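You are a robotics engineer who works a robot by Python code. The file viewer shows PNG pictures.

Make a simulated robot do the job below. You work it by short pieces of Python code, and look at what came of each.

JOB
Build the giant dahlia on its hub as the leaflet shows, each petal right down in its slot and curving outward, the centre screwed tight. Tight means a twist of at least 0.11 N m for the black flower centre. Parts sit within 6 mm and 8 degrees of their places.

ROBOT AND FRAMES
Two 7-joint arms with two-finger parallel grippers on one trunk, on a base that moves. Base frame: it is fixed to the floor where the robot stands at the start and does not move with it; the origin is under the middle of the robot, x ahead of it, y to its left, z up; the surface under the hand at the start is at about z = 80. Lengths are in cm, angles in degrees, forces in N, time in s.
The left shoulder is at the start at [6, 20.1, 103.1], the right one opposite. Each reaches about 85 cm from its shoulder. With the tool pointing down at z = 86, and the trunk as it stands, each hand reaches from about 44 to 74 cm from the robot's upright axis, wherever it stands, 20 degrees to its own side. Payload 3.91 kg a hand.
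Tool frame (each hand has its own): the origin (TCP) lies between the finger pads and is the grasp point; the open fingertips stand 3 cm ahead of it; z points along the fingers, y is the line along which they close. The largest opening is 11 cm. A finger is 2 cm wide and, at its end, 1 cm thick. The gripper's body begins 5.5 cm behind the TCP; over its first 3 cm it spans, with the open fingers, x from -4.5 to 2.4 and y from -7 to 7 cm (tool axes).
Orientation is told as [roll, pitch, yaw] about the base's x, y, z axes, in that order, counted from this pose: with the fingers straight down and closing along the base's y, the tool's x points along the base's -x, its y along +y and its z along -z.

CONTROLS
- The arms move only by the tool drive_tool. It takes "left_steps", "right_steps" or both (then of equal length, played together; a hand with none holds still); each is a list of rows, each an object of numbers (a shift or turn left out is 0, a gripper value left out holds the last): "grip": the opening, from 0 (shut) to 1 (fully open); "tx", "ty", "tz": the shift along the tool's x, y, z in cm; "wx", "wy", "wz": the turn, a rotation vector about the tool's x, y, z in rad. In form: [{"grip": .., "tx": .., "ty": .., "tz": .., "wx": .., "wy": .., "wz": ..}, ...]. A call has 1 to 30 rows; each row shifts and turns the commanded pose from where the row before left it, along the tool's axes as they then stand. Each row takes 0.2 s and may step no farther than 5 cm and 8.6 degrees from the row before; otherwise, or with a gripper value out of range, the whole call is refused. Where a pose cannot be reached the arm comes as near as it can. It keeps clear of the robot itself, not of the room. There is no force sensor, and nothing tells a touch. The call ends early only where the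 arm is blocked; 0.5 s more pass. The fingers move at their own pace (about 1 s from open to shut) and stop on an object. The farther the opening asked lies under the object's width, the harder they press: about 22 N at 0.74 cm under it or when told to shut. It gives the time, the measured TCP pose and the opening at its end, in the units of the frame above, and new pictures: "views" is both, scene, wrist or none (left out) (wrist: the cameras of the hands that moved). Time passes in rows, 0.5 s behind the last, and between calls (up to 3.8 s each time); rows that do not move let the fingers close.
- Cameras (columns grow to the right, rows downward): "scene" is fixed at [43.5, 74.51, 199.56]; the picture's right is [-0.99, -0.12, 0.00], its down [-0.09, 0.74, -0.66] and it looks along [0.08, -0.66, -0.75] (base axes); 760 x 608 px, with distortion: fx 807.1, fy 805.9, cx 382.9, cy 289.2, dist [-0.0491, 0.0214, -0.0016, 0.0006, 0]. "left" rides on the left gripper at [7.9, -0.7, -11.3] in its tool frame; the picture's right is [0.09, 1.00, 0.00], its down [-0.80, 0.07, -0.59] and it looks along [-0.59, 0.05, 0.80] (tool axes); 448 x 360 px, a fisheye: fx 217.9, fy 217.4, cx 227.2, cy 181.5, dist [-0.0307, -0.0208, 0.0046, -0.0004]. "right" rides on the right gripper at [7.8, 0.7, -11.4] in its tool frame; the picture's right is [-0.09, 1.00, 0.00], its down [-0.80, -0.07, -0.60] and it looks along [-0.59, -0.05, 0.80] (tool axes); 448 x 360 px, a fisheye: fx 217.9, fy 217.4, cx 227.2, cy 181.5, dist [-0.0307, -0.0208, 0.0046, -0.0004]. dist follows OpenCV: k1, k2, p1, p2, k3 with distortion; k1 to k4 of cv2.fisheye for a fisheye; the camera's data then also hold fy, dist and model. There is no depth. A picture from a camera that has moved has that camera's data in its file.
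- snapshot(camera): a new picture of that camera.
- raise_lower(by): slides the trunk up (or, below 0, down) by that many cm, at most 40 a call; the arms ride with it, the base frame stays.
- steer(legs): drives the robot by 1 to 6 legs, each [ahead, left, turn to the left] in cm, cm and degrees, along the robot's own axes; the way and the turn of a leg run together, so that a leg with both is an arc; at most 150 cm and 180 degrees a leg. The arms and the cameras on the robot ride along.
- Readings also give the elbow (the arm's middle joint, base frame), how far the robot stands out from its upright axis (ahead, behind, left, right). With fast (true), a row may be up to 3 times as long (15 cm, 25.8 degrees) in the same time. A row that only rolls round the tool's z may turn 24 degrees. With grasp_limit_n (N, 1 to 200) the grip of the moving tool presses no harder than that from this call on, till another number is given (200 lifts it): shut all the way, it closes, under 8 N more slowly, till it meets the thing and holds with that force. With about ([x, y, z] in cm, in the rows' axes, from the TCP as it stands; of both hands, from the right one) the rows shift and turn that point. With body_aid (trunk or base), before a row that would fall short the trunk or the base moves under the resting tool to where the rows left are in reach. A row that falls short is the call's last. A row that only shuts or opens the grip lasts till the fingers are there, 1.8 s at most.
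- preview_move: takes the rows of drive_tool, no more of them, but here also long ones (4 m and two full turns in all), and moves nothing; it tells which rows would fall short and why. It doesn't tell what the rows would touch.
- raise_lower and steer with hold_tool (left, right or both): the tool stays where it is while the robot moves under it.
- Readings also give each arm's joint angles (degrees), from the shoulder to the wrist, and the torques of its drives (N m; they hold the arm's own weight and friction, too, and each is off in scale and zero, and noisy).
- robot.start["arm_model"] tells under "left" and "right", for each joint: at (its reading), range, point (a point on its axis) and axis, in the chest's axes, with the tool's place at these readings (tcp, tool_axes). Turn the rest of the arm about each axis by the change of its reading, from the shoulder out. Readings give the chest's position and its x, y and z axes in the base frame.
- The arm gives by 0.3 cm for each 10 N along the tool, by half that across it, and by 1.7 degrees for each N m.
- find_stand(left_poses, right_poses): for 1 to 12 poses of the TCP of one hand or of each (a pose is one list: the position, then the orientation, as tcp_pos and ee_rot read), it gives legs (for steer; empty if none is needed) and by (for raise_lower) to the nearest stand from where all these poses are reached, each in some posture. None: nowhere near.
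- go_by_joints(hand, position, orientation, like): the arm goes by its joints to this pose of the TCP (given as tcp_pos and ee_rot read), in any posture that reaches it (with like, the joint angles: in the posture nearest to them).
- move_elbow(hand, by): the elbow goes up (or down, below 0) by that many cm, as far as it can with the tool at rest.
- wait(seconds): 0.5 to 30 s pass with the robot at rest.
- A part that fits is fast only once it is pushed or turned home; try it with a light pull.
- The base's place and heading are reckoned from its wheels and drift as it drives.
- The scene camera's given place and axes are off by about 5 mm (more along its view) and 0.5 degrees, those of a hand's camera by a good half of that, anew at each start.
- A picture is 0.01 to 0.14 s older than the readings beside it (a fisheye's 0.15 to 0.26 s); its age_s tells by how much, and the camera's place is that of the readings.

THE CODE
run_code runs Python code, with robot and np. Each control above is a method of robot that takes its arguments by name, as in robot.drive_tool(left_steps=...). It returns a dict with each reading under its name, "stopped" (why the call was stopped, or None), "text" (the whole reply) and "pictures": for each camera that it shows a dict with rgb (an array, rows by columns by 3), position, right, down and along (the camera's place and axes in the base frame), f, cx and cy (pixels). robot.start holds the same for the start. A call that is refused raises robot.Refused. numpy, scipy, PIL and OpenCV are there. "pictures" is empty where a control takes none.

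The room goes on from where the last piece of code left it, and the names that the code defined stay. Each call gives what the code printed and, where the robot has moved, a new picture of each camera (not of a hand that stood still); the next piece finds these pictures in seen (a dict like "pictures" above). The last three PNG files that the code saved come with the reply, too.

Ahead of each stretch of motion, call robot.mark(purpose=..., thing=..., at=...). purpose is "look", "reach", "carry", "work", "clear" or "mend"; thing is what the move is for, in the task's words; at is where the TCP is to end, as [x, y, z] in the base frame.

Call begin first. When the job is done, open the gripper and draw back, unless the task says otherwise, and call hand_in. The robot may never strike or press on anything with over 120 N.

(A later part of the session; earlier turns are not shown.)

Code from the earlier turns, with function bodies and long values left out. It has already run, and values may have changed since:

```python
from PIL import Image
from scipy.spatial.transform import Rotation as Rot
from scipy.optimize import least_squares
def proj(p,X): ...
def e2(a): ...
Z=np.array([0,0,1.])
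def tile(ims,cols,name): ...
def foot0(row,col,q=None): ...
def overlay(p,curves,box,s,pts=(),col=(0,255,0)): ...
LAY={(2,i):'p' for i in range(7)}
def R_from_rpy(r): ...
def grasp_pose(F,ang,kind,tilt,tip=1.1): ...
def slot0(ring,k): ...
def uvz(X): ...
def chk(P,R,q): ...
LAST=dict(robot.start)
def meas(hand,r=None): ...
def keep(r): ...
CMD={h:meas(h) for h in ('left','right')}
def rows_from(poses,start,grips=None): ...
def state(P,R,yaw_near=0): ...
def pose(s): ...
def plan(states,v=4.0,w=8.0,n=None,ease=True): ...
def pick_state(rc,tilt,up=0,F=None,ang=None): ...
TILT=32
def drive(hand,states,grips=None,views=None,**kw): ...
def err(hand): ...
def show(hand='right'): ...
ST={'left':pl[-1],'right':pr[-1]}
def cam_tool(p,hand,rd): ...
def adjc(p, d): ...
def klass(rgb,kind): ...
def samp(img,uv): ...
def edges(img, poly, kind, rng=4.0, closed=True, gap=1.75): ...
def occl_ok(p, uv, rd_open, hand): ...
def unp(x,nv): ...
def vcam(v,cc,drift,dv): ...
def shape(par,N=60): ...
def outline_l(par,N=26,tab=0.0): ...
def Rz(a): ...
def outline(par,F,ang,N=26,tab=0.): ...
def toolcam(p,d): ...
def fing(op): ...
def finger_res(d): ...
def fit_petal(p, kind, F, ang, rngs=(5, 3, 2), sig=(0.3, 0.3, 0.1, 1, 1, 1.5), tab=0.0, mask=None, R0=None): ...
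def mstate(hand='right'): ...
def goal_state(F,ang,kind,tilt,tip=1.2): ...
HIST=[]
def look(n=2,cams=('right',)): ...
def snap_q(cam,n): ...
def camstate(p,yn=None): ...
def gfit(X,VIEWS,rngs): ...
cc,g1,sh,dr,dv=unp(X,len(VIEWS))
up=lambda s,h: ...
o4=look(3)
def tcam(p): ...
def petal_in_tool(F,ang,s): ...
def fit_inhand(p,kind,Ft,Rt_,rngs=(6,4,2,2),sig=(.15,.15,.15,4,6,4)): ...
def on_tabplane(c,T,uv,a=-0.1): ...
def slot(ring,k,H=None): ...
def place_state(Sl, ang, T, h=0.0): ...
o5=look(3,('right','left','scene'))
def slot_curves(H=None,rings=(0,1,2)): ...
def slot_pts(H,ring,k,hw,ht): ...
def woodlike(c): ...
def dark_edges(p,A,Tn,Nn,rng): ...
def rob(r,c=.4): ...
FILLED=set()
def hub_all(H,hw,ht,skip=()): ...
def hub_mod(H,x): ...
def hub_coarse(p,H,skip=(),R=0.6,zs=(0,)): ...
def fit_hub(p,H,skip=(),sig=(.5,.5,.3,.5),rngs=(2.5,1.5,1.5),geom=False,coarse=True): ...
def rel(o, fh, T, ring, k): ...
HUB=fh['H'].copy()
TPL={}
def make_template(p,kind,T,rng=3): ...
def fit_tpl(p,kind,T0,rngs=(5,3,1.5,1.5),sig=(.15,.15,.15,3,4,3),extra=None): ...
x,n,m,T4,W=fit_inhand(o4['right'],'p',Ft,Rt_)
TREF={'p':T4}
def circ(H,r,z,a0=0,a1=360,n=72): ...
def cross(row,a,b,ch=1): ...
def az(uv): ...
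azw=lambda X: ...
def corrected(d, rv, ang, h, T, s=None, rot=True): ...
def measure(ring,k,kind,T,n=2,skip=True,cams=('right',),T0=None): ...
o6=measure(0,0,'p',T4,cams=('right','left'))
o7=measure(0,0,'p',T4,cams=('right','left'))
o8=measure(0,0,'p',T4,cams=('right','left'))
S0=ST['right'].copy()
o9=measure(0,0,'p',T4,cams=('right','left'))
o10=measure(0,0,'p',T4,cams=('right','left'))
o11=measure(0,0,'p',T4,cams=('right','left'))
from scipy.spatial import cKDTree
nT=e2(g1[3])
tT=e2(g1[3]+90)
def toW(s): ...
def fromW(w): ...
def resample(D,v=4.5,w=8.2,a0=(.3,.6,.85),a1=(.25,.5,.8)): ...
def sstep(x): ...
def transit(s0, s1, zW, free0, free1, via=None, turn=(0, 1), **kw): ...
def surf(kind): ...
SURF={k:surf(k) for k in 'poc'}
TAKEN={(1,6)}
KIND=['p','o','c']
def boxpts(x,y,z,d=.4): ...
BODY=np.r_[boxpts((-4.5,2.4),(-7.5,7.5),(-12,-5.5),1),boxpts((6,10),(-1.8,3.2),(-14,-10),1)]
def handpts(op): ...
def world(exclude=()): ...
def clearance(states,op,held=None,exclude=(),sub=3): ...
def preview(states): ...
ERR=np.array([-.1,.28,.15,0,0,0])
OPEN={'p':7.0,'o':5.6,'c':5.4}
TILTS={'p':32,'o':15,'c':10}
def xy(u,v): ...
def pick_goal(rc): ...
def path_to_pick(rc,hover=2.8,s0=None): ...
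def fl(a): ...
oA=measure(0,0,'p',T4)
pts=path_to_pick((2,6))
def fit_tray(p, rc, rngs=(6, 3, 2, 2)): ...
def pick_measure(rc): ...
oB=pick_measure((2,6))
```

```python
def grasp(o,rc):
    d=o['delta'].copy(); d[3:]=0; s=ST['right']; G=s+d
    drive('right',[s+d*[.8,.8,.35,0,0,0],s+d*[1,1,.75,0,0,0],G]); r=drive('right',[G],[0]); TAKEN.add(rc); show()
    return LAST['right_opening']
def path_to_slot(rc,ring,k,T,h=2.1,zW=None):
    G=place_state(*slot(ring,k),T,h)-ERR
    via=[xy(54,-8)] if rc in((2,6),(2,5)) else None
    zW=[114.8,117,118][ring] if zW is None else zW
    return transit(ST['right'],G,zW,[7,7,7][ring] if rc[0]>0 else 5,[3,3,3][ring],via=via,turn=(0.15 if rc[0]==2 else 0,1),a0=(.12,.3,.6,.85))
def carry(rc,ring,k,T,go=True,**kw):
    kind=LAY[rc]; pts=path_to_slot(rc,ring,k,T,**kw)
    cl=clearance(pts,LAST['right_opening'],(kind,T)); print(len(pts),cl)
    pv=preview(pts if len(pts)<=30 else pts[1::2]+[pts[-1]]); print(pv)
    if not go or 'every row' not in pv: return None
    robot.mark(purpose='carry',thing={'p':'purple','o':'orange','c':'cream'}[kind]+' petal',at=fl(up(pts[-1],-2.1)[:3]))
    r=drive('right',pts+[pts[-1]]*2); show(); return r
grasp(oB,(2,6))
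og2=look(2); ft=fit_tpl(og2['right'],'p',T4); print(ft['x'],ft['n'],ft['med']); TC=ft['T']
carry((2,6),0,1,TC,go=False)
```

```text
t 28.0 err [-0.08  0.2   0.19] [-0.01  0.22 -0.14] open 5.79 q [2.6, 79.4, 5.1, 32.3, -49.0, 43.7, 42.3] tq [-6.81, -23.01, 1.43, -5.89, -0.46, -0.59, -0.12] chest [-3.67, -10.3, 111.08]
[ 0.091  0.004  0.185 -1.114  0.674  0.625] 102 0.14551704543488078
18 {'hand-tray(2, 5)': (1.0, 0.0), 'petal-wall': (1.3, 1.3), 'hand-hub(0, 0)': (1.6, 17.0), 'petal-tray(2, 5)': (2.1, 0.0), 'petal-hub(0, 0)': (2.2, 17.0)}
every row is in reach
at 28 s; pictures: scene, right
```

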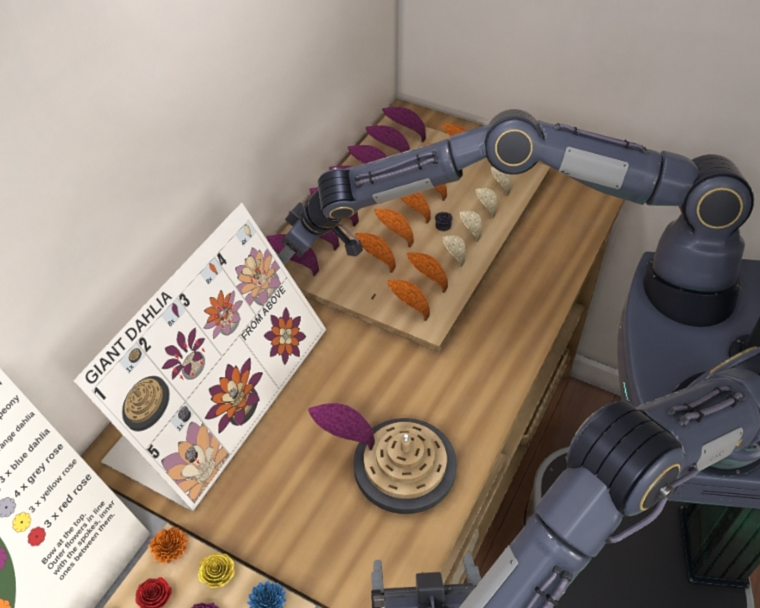

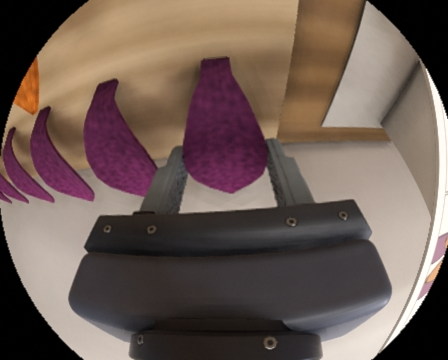

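```python
carry((2,6),0,1,TC)
o=measure(0,1,'p',TC)
def view(o,name='a.png',box=(120,0,330,200),s=5):
    c=tcam(o['right']); cv=[proj(o['fh']['cam'],q) for q in slot_curves(o['fh']['H'])]+[proj(c,o['ft']['W'])]
    Image.fromarray(overlay(o['right'],cv,box,s)).save(name)
view(o)
```

```text
18 {'hand-tray(2, 5)': (1.0, 0.0), 'petal-wall': (1.3, 1.3), 'hand-hub(0, 0)': (1.6, 17.0), 'petal-tray(2, 5)': (2.1, 0.0), 'petal-hub(0, 0)': (2.2, 17.0)}
every row is in reach
t 32.1 err [-0.17  0.25  0.14] [-0.2  -0.06 -0.2 ] open 5.79 q [-29.6, 81.4, 17.6, 50.7, -58.7, 37.5, 38.3] tq [-5.26, -20.94, 3.5, -4.39, -0.12, -0.33, -0.05] chest [-3.73, -10.04, 111.2]
hub [ 0.098  0.038  0.053 -0.117] 80 0.12 | inhand [ 0.016  0.005  0.016 -0.152  1.159 -0.019] 103 0.13
   rel [-0.202 -0.02   1.991] [-0.194  0.047 -0.147] | refit [-0.287 -0.026  2.113] [-0.344  1.207 -0.168]
at 32 s; pictures: scene, right, a.png
```

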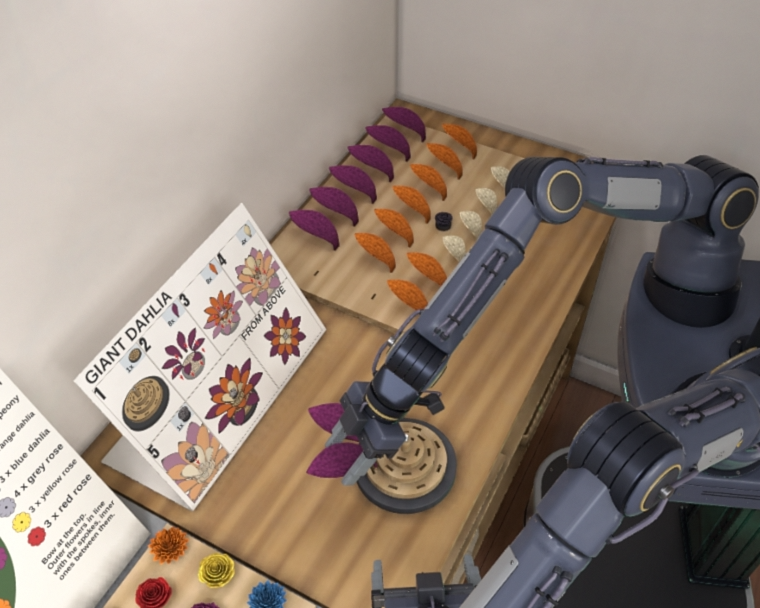

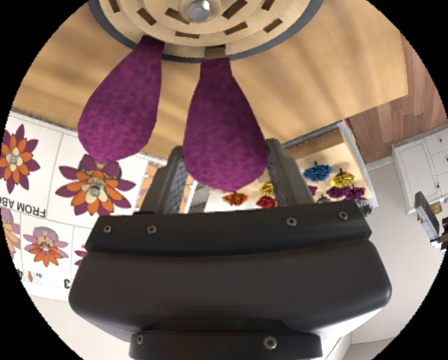

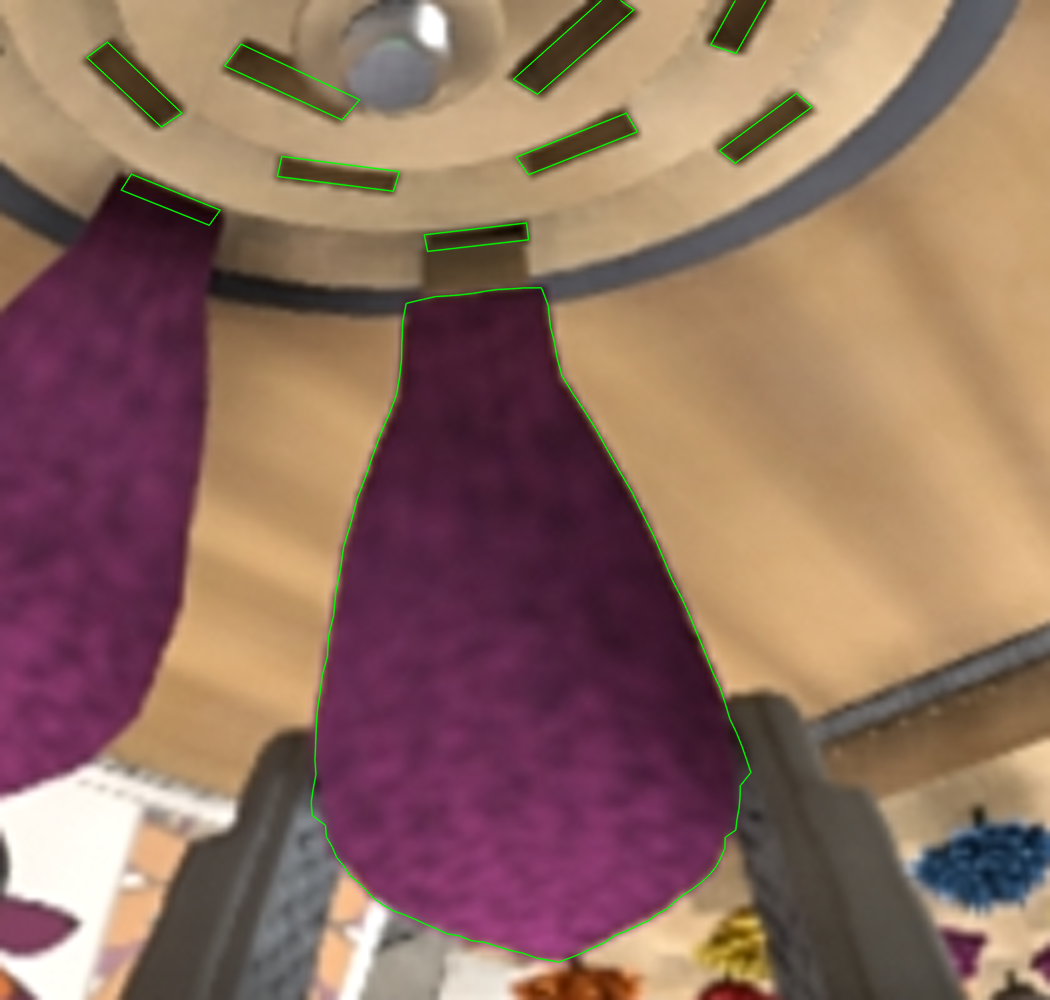

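```python
L,ok0=TPL['p']; uv=proj(tcam(o4['right']),T4[0]+L@T4[1].T)
near=(uv[:,1]>140)&(uv[:,1]<173)&(np.abs(uv[:,0]-227)>33); TPL['p']=(L,ok0&~near); print(near.sum())
for oo in (o5,o6,o7,o8,o9,o10,o11,oA,og2,o):
    ft=fit_tpl(oo['right'],'p',T4); print(ft['x'],ft['n'],round(ft['med'],2),ft['T'][0])
TC=ft['T']; d,rv=rel(o,o['fh'],TC,0,1); print(d,rv)
AIM=np.array([.04,-.02,0]); ang=slot(0,1)[1]
G=corrected(d-AIM,rv*.7,ang,1.45,TC); s=ST['right']
r=drive('right',[s+(G-s)*np.array([.7,.7,.5,.7,.7,.7]),G,G,G]); show()
o=measure(0,1,'p',TC)
```

```text
27
[-0.003  0.007 -0.003  0.058 -0.41   0.183] 77 0.07 [7.138 0.038 3.37 ]
[-0.026  0.016  0.039  0.203  0.196  0.301] 80 0.05 [7.151 0.049 3.248]
[ 0.002  0.    -0.015 -0.047 -0.145 -0.002] 78 0.04 [7.147 0.039 3.351]
[ 0.015  0.004 -0.022 -0.004 -0.223  0.087] 75 0.07 [7.138 0.038 3.373]
[-0.008  0.027  0.019  0.31  -0.338  0.545] 76 0.12 [7.132 0.047 3.34 ]
[ 0.009  0.033 -0.02   0.734 -0.524  0.901] 76 0.13 [7.133 0.059 3.406]
[ 0.01   0.008 -0.027 -0.051 -0.864 -0.036] 76 0.11 [7.127 0.049 3.455]
[ 0.257  0.19  -0.032 -0.435  2.387  0.237] 73 0.11 [6.999 0.171 3.185]
[ 0.092  0.004  0.187 -1.141  0.709  0.612] 80 0.13 [ 6.984 -0.112  3.122]
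[ 0.112  0.003  0.193 -1.224  1.729  0.549] 83 0.12 [ 6.989 -0.115  3.   ]
[-0.273 -0.023  2.096] [-0.296  1.104 -0.215]
t 33.0 err [-0.1   0.13  0.18] [-0.33  0.06 -0.05] open 5.79 q [-29.3, 82.0, 17.4, 50.6, -59.0, 36.2, 38.1] tq [-5.56, -21.51, 3.4, -4.24, -0.12, -0.36, -0.05] chest [-3.73, -10.04, 111.2]
hub [-0.002 -0.037  0.083 -0.106] 75 0.13 | inhand [-0.    -0.002 -0.002  0.008 -0.099 -0.013] 83 0.12
   rel [ 0.046 -0.11   1.502] [-0.075  0.575  0.254] | refit [ 0.054 -0.109  1.491] [-0.067  0.476  0.241]
at 33 s; pictures: scene, right
```

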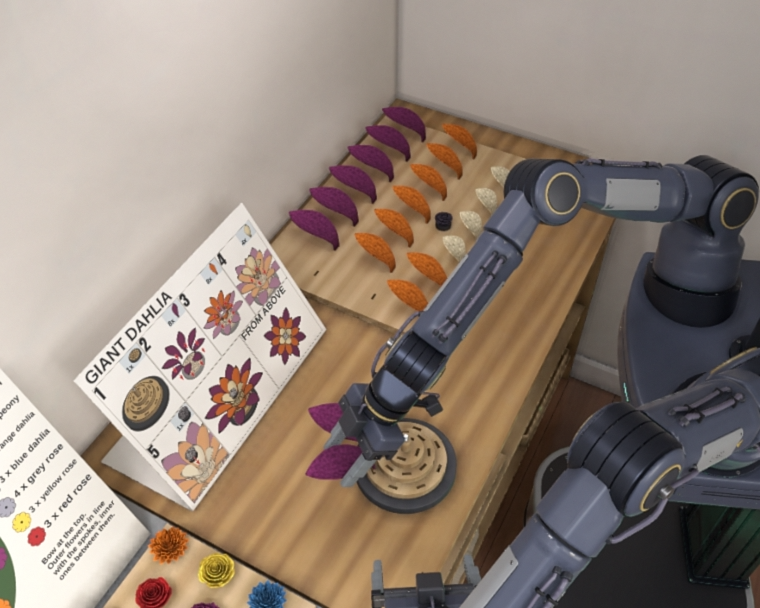

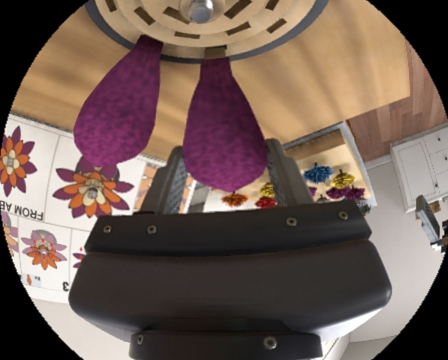

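```python
G1=corrected(o['d']-AIM,o['rv'],ang,1.36,TC,rot=False)
r=drive('right',[G1,up(G1,-.3),up(G1,-.7),up(G1,-.7)]); show()
o=measure(0,1,'p',TC)
if o['d'][2]<0.9 and abs(o['ft']['x'][4])<1.5:
    robot.mark(purpose='work',thing='purple petal',at=fl(up(ST['right'],-0.7)[:3]))
    S0=up(ST['right'],-o['d'][2]-0.05)
    r=drive('right',[up(S0,.3),up(S0,-.1),up(S0,-.4),up(S0,-.4)]); show()
    o=measure(0,1,'p',TC,cams=('right','left')); oP=o
    r=drive('right',[up(S0,.1),up(S0,.5),up(S0,.75),up(S0,.75)]); show()
    o=measure(0,1,'p',TC,cams=('right','left'))
    tile([overlay(oo[c],[],b,10) for oo in(oP,o) for c,b in(('right',(175,15,265,85)),('left',(215,85,305,155)))],2,'a.png')
```

```text
t 34.0 err [-0.2   0.12  0.02] [-0.33  0.06 -0.05] open 5.79 q [-29.2, 83.1, 17.0, 50.0, -59.1, 35.5, 38.2] tq [-5.8, -21.31, 2.85, -4.42, -0.33, -0.43, -0.01] chest [-3.73, -10.04, 111.2]
hub [ 0.041  0.118 -0.167 -0.053] 80 0.16 | inhand [-0.003 -0.001 -0.003  0.166  0.089  0.06 ] 81 0.14
   rel [ 0.087 -0.081  0.701] [-0.106  0.651  0.186] | refit [ 0.076 -0.074  0.706] [0.06  0.741 0.245]
t 35.0 err [0.09 0.28 0.38] [-0.22 -0.11  0.05] open 5.79 q [-29.4, 84.3, 16.5, 49.2, -59.4, 34.7, 38.7] tq [-4.94, -17.3, 2.23, -2.28, 0.06, 0.21, -0.05] chest [-3.75, -10.03, 111.21]
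hub [ 0.092  0.153 -0.044 -0.108] 74 0.18 | inhand [ 0.035 -0.003 -0.018  0.086  1.123  0.058] 82 0.2
   rel [ 0.23  -0.012 -0.197] [-0.273  0.367  0.193] | refit [ 0.167 -0.012 -0.111] [-0.188  1.49   0.248]
t 35.8 err [-0.    0.26  0.15] [-0.35 -0.07 -0.  ] open 5.79 q [-29.5, 83.2, 16.7, 49.9, -58.9, 35.4, 38.3] tq [-5.79, -21.68, 3.31, -4.49, -0.15, -0.54, 0.01] chest [-3.73, -10.04, 111.2]
hub [0.004 0.001 0.3   0.026] 78 0.18 | inhand [-0.009  0.007  0.023  0.023  1.112  0.012] 82 0.13
   rel [ 0.169 -0.036  0.339] [-0.232  0.433  0.18 ] | refit [ 0.064 -0.028  0.465] [-0.21   1.544  0.19 ]
at 36 s; pictures: scene, right, a.png
```

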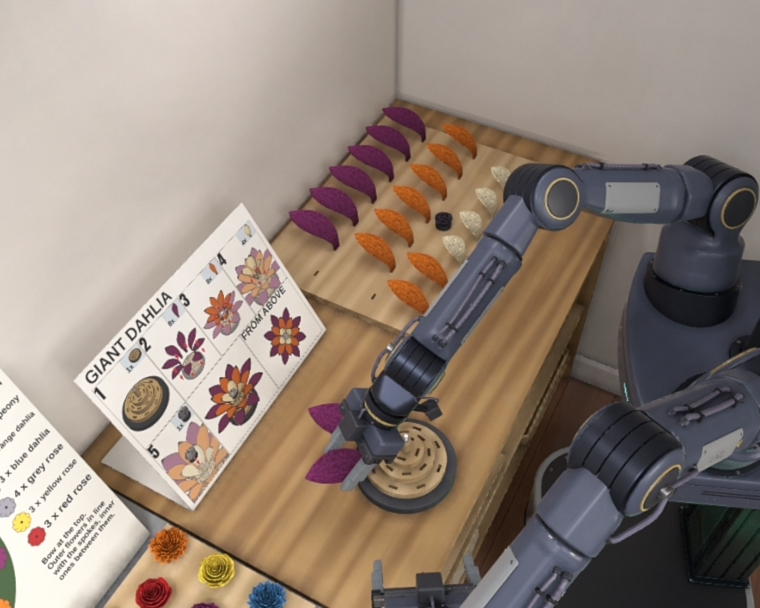

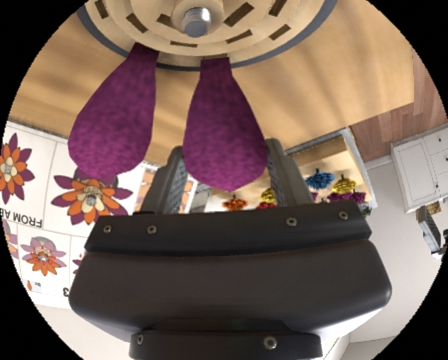

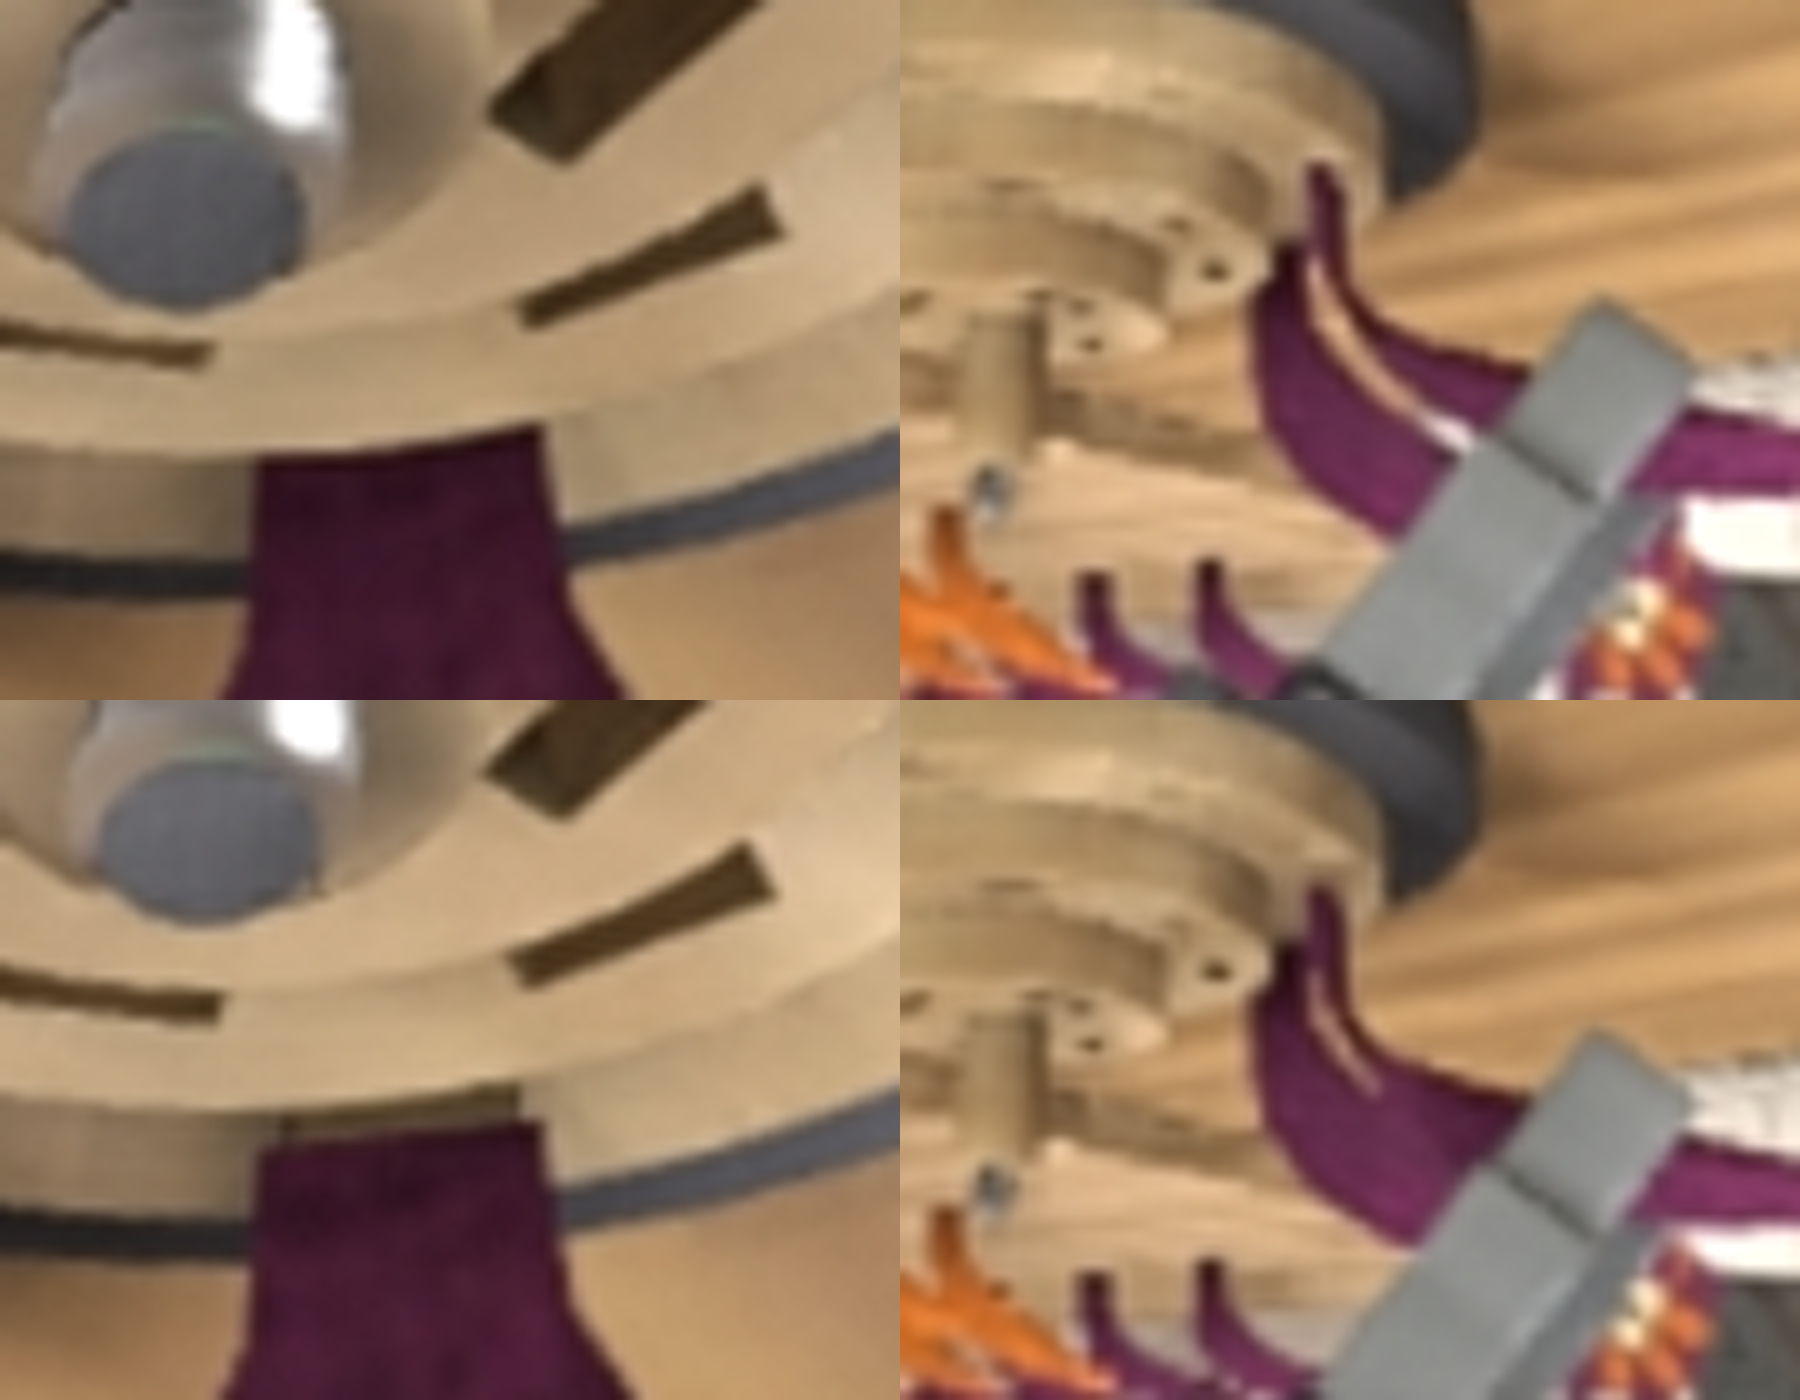

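```python
TC=o['ft']['T']
r=drive('right',[up(S0,.2),up(S0,-.2),up(S0,-.6),up(S0,-1.0),up(S0,-1.0)]); show()
oP=measure(0,1,'p',TC,cams=('right','left'))
r=drive('right',[up(S0,-.3),up(S0,.3),up(S0,.65),up(S0,.65)]); show()
o=measure(0,1,'p',TC,cams=('right','left'))
tile([overlay(oo[c],[],b,10) for oo in(oP,o) for c,b in(('right',(175,15,265,85)),('left',(215,85,305,155)))],2,'a.png')
```

```text
t 37.0 err [0.26 0.52 0.77] [ 0.23 -0.88 -0.35] open 5.79 q [-29.6, 84.5, 15.5, 49.2, -59.6, 33.4, 39.6] tq [-4.31, -12.5, 1.58, 1.29, 0.57, 1.38, -0.05] chest [-3.73, -10.02, 111.22]
hub [ 0.171 -0.057 -0.083 -0.093] 71 0.2 | inhand [-0.02  -0.013  0.045 -0.184  4.38  -0.278] 82 0.12
   rel [ 0.452 -0.013 -0.327] [-0.263  0.712  0.009] | refit [ 0.067 -0.014  0.134] [-0.449  5.092 -0.278]
t 38.0 err [-0.09 -0.02  0.21] [-0.15 -0.07  0.11] open 5.79 q [-29.6, 83.0, 16.3, 50.1, -58.6, 35.0, 38.3] tq [-5.4, -21.26, 3.27, -4.13, -0.11, -0.31, -0.08] chest [-3.74, -10.04, 111.2]
hub [ 0.024  0.036  0.205 -0.063] 78 0.17 | inhand [ 0.018 -0.     0.014  0.087  0.087 -0.092] 82 0.13
   rel [ 0.042 -0.062  0.527] [-0.194  1.556  0.178] | refit [ 0.053 -0.046  0.549] [-0.108  1.643  0.084]
at 38 s; pictures: scene, a.png
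```

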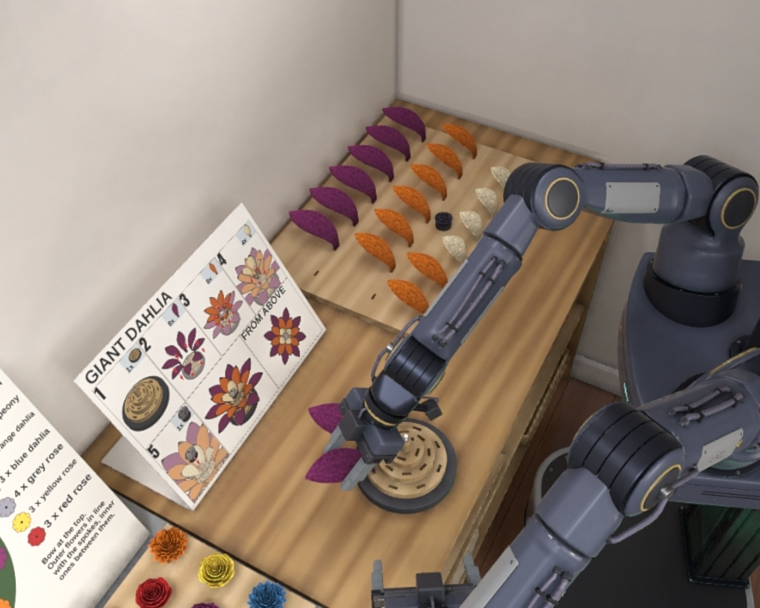

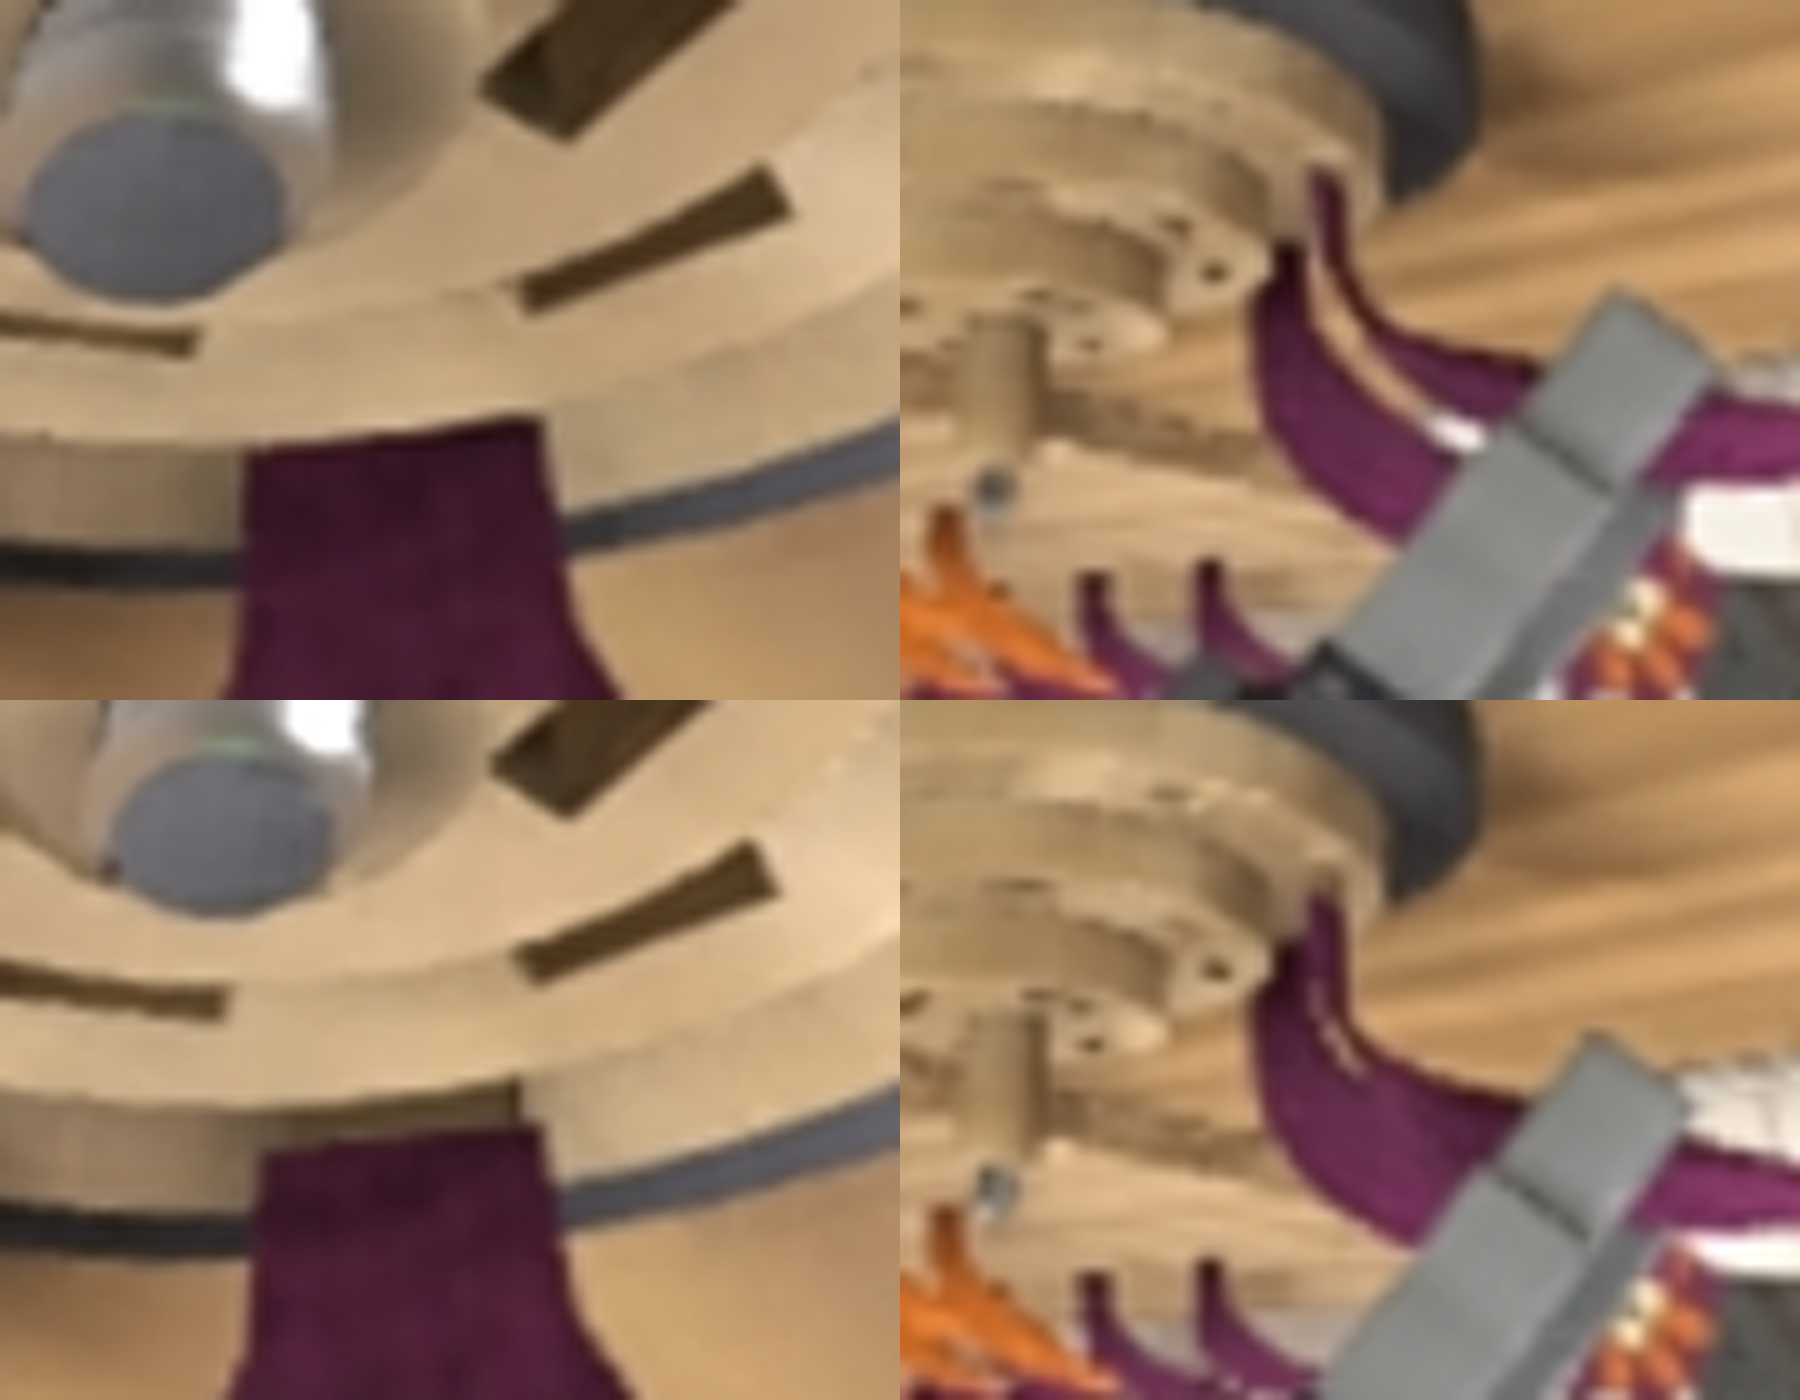

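```python
r=drive('right',[up(S0,.2),up(S0,-.15),up(S0,-.2),up(S0,-.2)]); show()
o=measure(0,1,'p',TC)
def release_and_next(ring,k,rc_next,T,opening=None):
    kind=KIND[ring]; nm={'p':'purple','o':'orange','c':'cream'}
    robot.mark(purpose='clear',thing=nm[kind]+' petal',at=fl(up(ST['right'],3)[:3]))
    op=OPEN[kind] if opening is None else opening
    drive('right',[up(ST['right'],.12)],[op/11]); FILLED.add((ring,k))
    oA=measure(ring,k,kind,T)
    if rc_next is None: return oA,None
    pts=path_to_pick(rc_next); pv=preview(pts if len(pts)<=30 else pts[1::2]+[pts[-1]]); print(len(pts),clearance(pts[2:],op),pv)
    if 'every row' not in pv: return oA,None
    robot.mark(purpose='reach',thing=nm[LAY[rc_next]]+' petal',at=fl(pick_goal(rc_next)[:3]))
    gr=[None]*(len(pts)+2); gr[5]=OPEN[LAY[rc_next]]/11 if OPEN[LAY[rc_next]]!=op else None
    drive('right',pts+[pts[-1]]*2,gr); show()
    return oA,pick_measure(rc_next)
oA,oB=release_and_next(0,1,(2,5),TC)
```

```text
t 38.9 err [-0.11  0.11  0.34] [-0.22 -0.11  0.05] open 5.79 q [-29.6, 83.7, 15.7, 50.0, -58.8, 34.2, 38.9] tq [-4.8, -18.93, 2.66, -3.2, -0.02, 0.03, -0.05] chest [-3.74, -10.03, 111.21]
hub [ 0.011 -0.054  0.023  0.035] 76 0.19 | inhand [ 0.068  0.006 -0.039  0.133 -0.406  0.116] 82 0.17
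   rel [ 0.076 -0.038 -0.07 ] [-0.201  1.484  0.155] | refit [ 0.178 -0.03  -0.148] [-0.066  1.078  0.269]
hub [-0.109  0.04   0.217  0.009] 75 0.2 | inhand [ 0.123 -0.05   0.03   0.094 -0.265 -0.09 ] 82 0.14
   rel [ 0.028  0.024 -0.138] [-0.319  1.525  0.132] | refit [ 0.174 -0.009 -0.135] [-0.226  1.26   0.042]
17 {'hand-tray(2, 4)': (1.1, 14.0), 'hand-tray(2, 5)': (1.2, 14.0), 'hand-hub(0, 0)': (3.7, 0.0)} every row is in reach
t 44.2 err [-0.23  0.23  0.37] [-0.04 -0.09  0.11] open 7.0 q [9.2, 67.4, 5.3, 47.4, -49.5, 37.7, 40.0] tq [-6.49, -21.22, 2.33, -4.72, -0.18, -0.35, -0.04] chest [-3.68, -10.13, 111.12]
tray shift [ 0.037 -0.019  0.089] 168 0.16 delta [ 0.092  0.002 -2.677 -0.056  0.099 -0.157] in tray axes [ 0.085  0.035 -2.677]
at 44 s; pictures: scene, right
```

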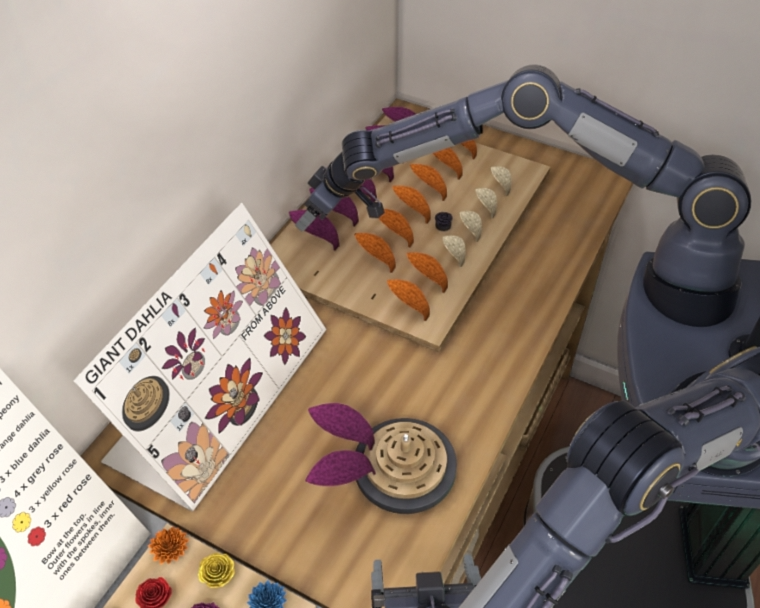

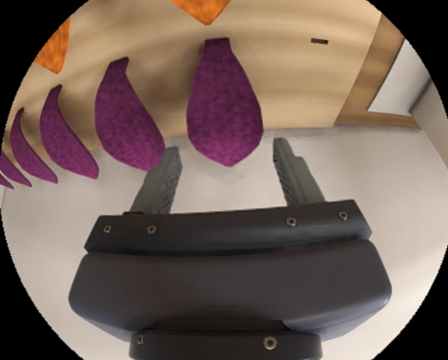

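```python
NM={'p':'purple petal','o':'orange petal','c':'cream petal'}
def path_to_slot(rc,ring,k,T,h=1.8,zW=None):
    G=place_state(*slot(ring,k),T,h)-ERR
    via=[xy(54,-8)] if rc in((2,6),(2,5)) else None
    zW=[114.8,117,118][ring] if zW is None else zW
    return transit(ST['right'],G,zW,7 if rc[0]>0 else 5,3,via=via,turn=(0.15 if rc==(2,5) else 0,1),a0=(.12,.3,.6,.85),a1=(.15,.4,.75))
def insert(ring,k,T,tol=.09):
    kind=KIND[ring]; ang=slot(ring,k)[1]; ang+=360*np.round((ST['right'][5]-ang)/360)
    o=measure(ring,k,kind,T); T=o['ft']['T']; d,rv=o['d2'],o['rv2']
    if o['fh']['n']<25 or o['fh']['med']>.3 or np.abs(d[:2]).max()>.7 or np.abs(rv).max()>5: print('CHECK'); return None,T,o
    for it in range(3):
        if np.abs((d-AIM)[:2]).max()<(tol if it==0 else .14) and np.abs(rv).max()<1.6: break
        G=corrected(d-AIM,rv*.7,ang,1.45,T,rot=np.abs(rv).max()>.6); s=ST['right']
        drive('right',[s+(G-s)*np.array([.8,.8,.6,.8,.8,.8]),G,G]); o=measure(ring,k,kind,T); d,rv=o['d'],o['rv']
    G1=corrected((d-AIM)*[.85,.85,1],rv,ang,min(1.38,d[2]),T,rot=False); h1=min(1.38,d[2])
    drive('right',[G1,up(G1,1.05-h1),up(G1,.7-h1),up(G1,.7-h1)]); o=measure(ring,k,kind,T)
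    if not(o['d'][2]<0.88 and o['d2'][2]<0.95 and abs(o['ft']['x'][4])<1.5): show(); print('NOT IN'); return None,T,o
    robot.mark(purpose='work',thing=NM[kind],at=fl(up(ST['right'],-0.7)[:3]))
    S0=up(ST['right'],-o['d'][2]-0.05)
    drive('right',[up(S0,.25),up(S0,-.1),up(S0,-.25)]); show(); o=measure(ring,k,kind,T)
    return (abs(o['d'][2]+.07)<.17 and o['d2'][2]<.12),T,o
def cycle(oB,rc,ring,k,rc_next,**kw):
    global TC,oI,oA
    kind=LAY[rc]; op=grasp(oB,rc)
    og=look(2); ft=fit_tpl(og['right'],kind,TREF[kind]); print('grip',ft['x'],ft['n'],round(ft['med'],2)); TC=ft['T']
    if ft['n']<35 or np.abs(ft['x'][3:]).max()>5: print('CHECK grip'); return None
    if carry(rc,ring,k,TC,**kw) is None: return None
    ok,TC,oI=insert(ring,k,TC)
    if not ok: view(oI); return None
    oA,oB=release_and_next(ring,k,rc_next,TC); view(oA); return oB
oB=cycle(oB,(2,5),0,2,(2,4))
```

```text
t 46.6 err [-0.22  0.3   0.35] [-0.08  0.03  0.26] open 5.81 q [10.1, 70.3, 5.9, 46.2, -51.8, 36.5, 41.4] tq [-6.54, -20.54, 2.47, -4.33, -0.05, -0.09, -0.06] chest [-3.67, -10.24, 111.08]
grip [ 0.027 -0.002  0.033 -0.545  0.189 -0.076] 79 0.11
21 {'hand-tray(2, 4)': (1.0, 0.7), 'petal-post': (1.1, 16.3), 'petal-wall': (1.2, 2.0), 'hand-hub(0, 1)': (1.6, 20.0), 'petal-tray(2, 4)': (2.0, 0.0)}
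every row is in reach
t 51.4 err [-0.02  0.33  0.17] [-0.08 -0.03 -0.37] open 5.78 q [-20.5, 87.2, 42.5, 48.2, -51.9, 45.2, -21.0] tq [-6.24, -20.6, 5.41, -2.3, 0.26, -0.45, -0.05] chest [-3.6, -10.12, 110.96]
hub [ 0.004  0.185  0.018 -0.141] 63 0.13 | inhand [ 0.186  0.008 -0.036  0.933 -0.426 -3.72 ] 82 0.12
   rel [-0.042  0.034  1.84 ] [-0.002  0.065 -0.228] | refit [0.196 0.46  1.769] [ 0.928 -0.363 -3.948]
hub [ 0.162  0.064 -0.067  0.155] 64 0.16 | inhand [-0.01   0.002  0.036 -0.123  0.877 -0.044] 81 0.12
   rel [ 0.014 -0.061  1.381] [ 0.49  -0.069 -1.143] | refit [-0.074 -0.066  1.497] [ 0.376  0.809 -1.183]
hub [ 0.061  0.133 -0.21  -0.144] 66 0.18 | inhand [-0.009  0.003  0.03  -0.131  0.819 -0.044] 82 0.12
   rel [ 0.166 -0.046  0.927] [ 0.474 -0.282 -0.806] | refit [ 0.085 -0.05   1.031] [ 0.35   0.538 -0.847]
t 53.2 err [0.01 0.51 0.21] [ 0.24  0.21 -0.15] open 5.78 q [-19.9, 89.0, 43.7, 46.2, -51.2, 46.1, -26.4] tq [-4.35, -20.28, 3.71, -1.69, -0.2, -0.17, -0.03] chest [-3.61, -10.11, 110.96]
NOT IN
at 53 s; pictures: scene, right, a.png
```

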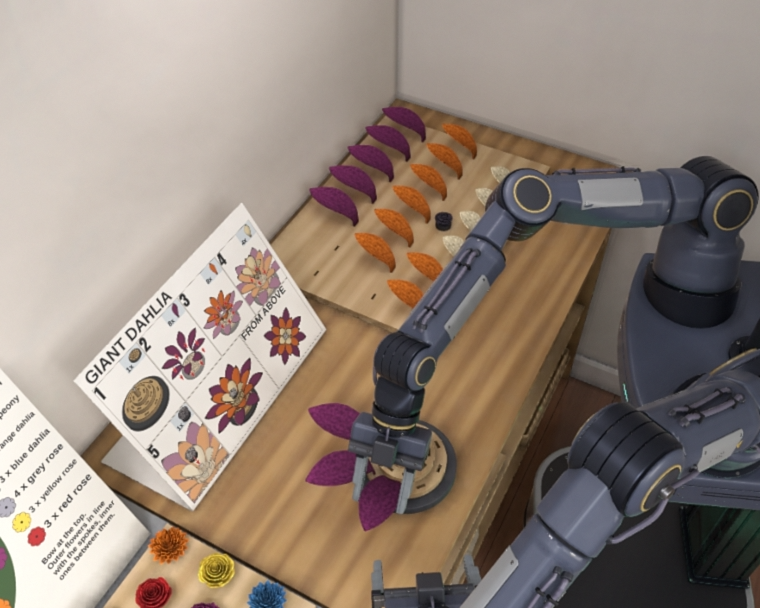

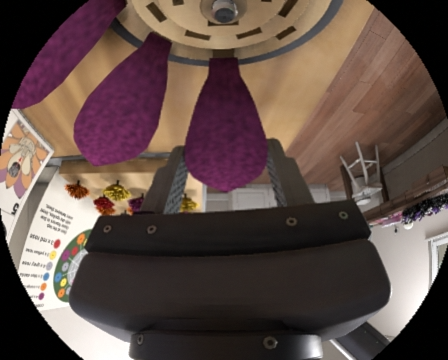

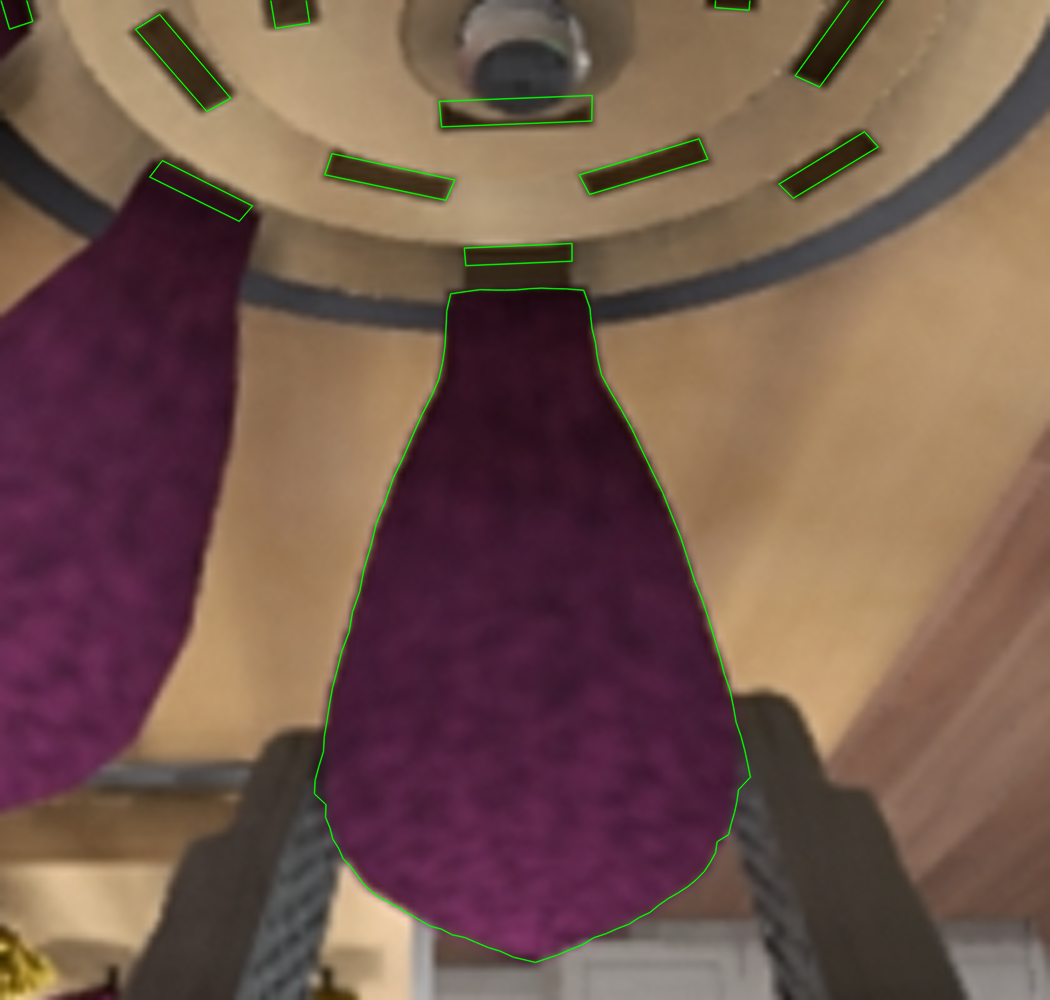

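```python
oL=look(4,('left','right'))
pl_=adjc(oL['left'],cc['left'])
tile([overlay(oL['right'],[],(185,25,265,85),11),overlay(oL['left'],[],(220,80,280,125),15),overlay(o5['left'],[],(220,80,280,125),15),overlay(HIST[-3]['right'],[],(185,25,265,85),11)],2,'a.png')
```

```text
at 53 s; pictures: a.png
```

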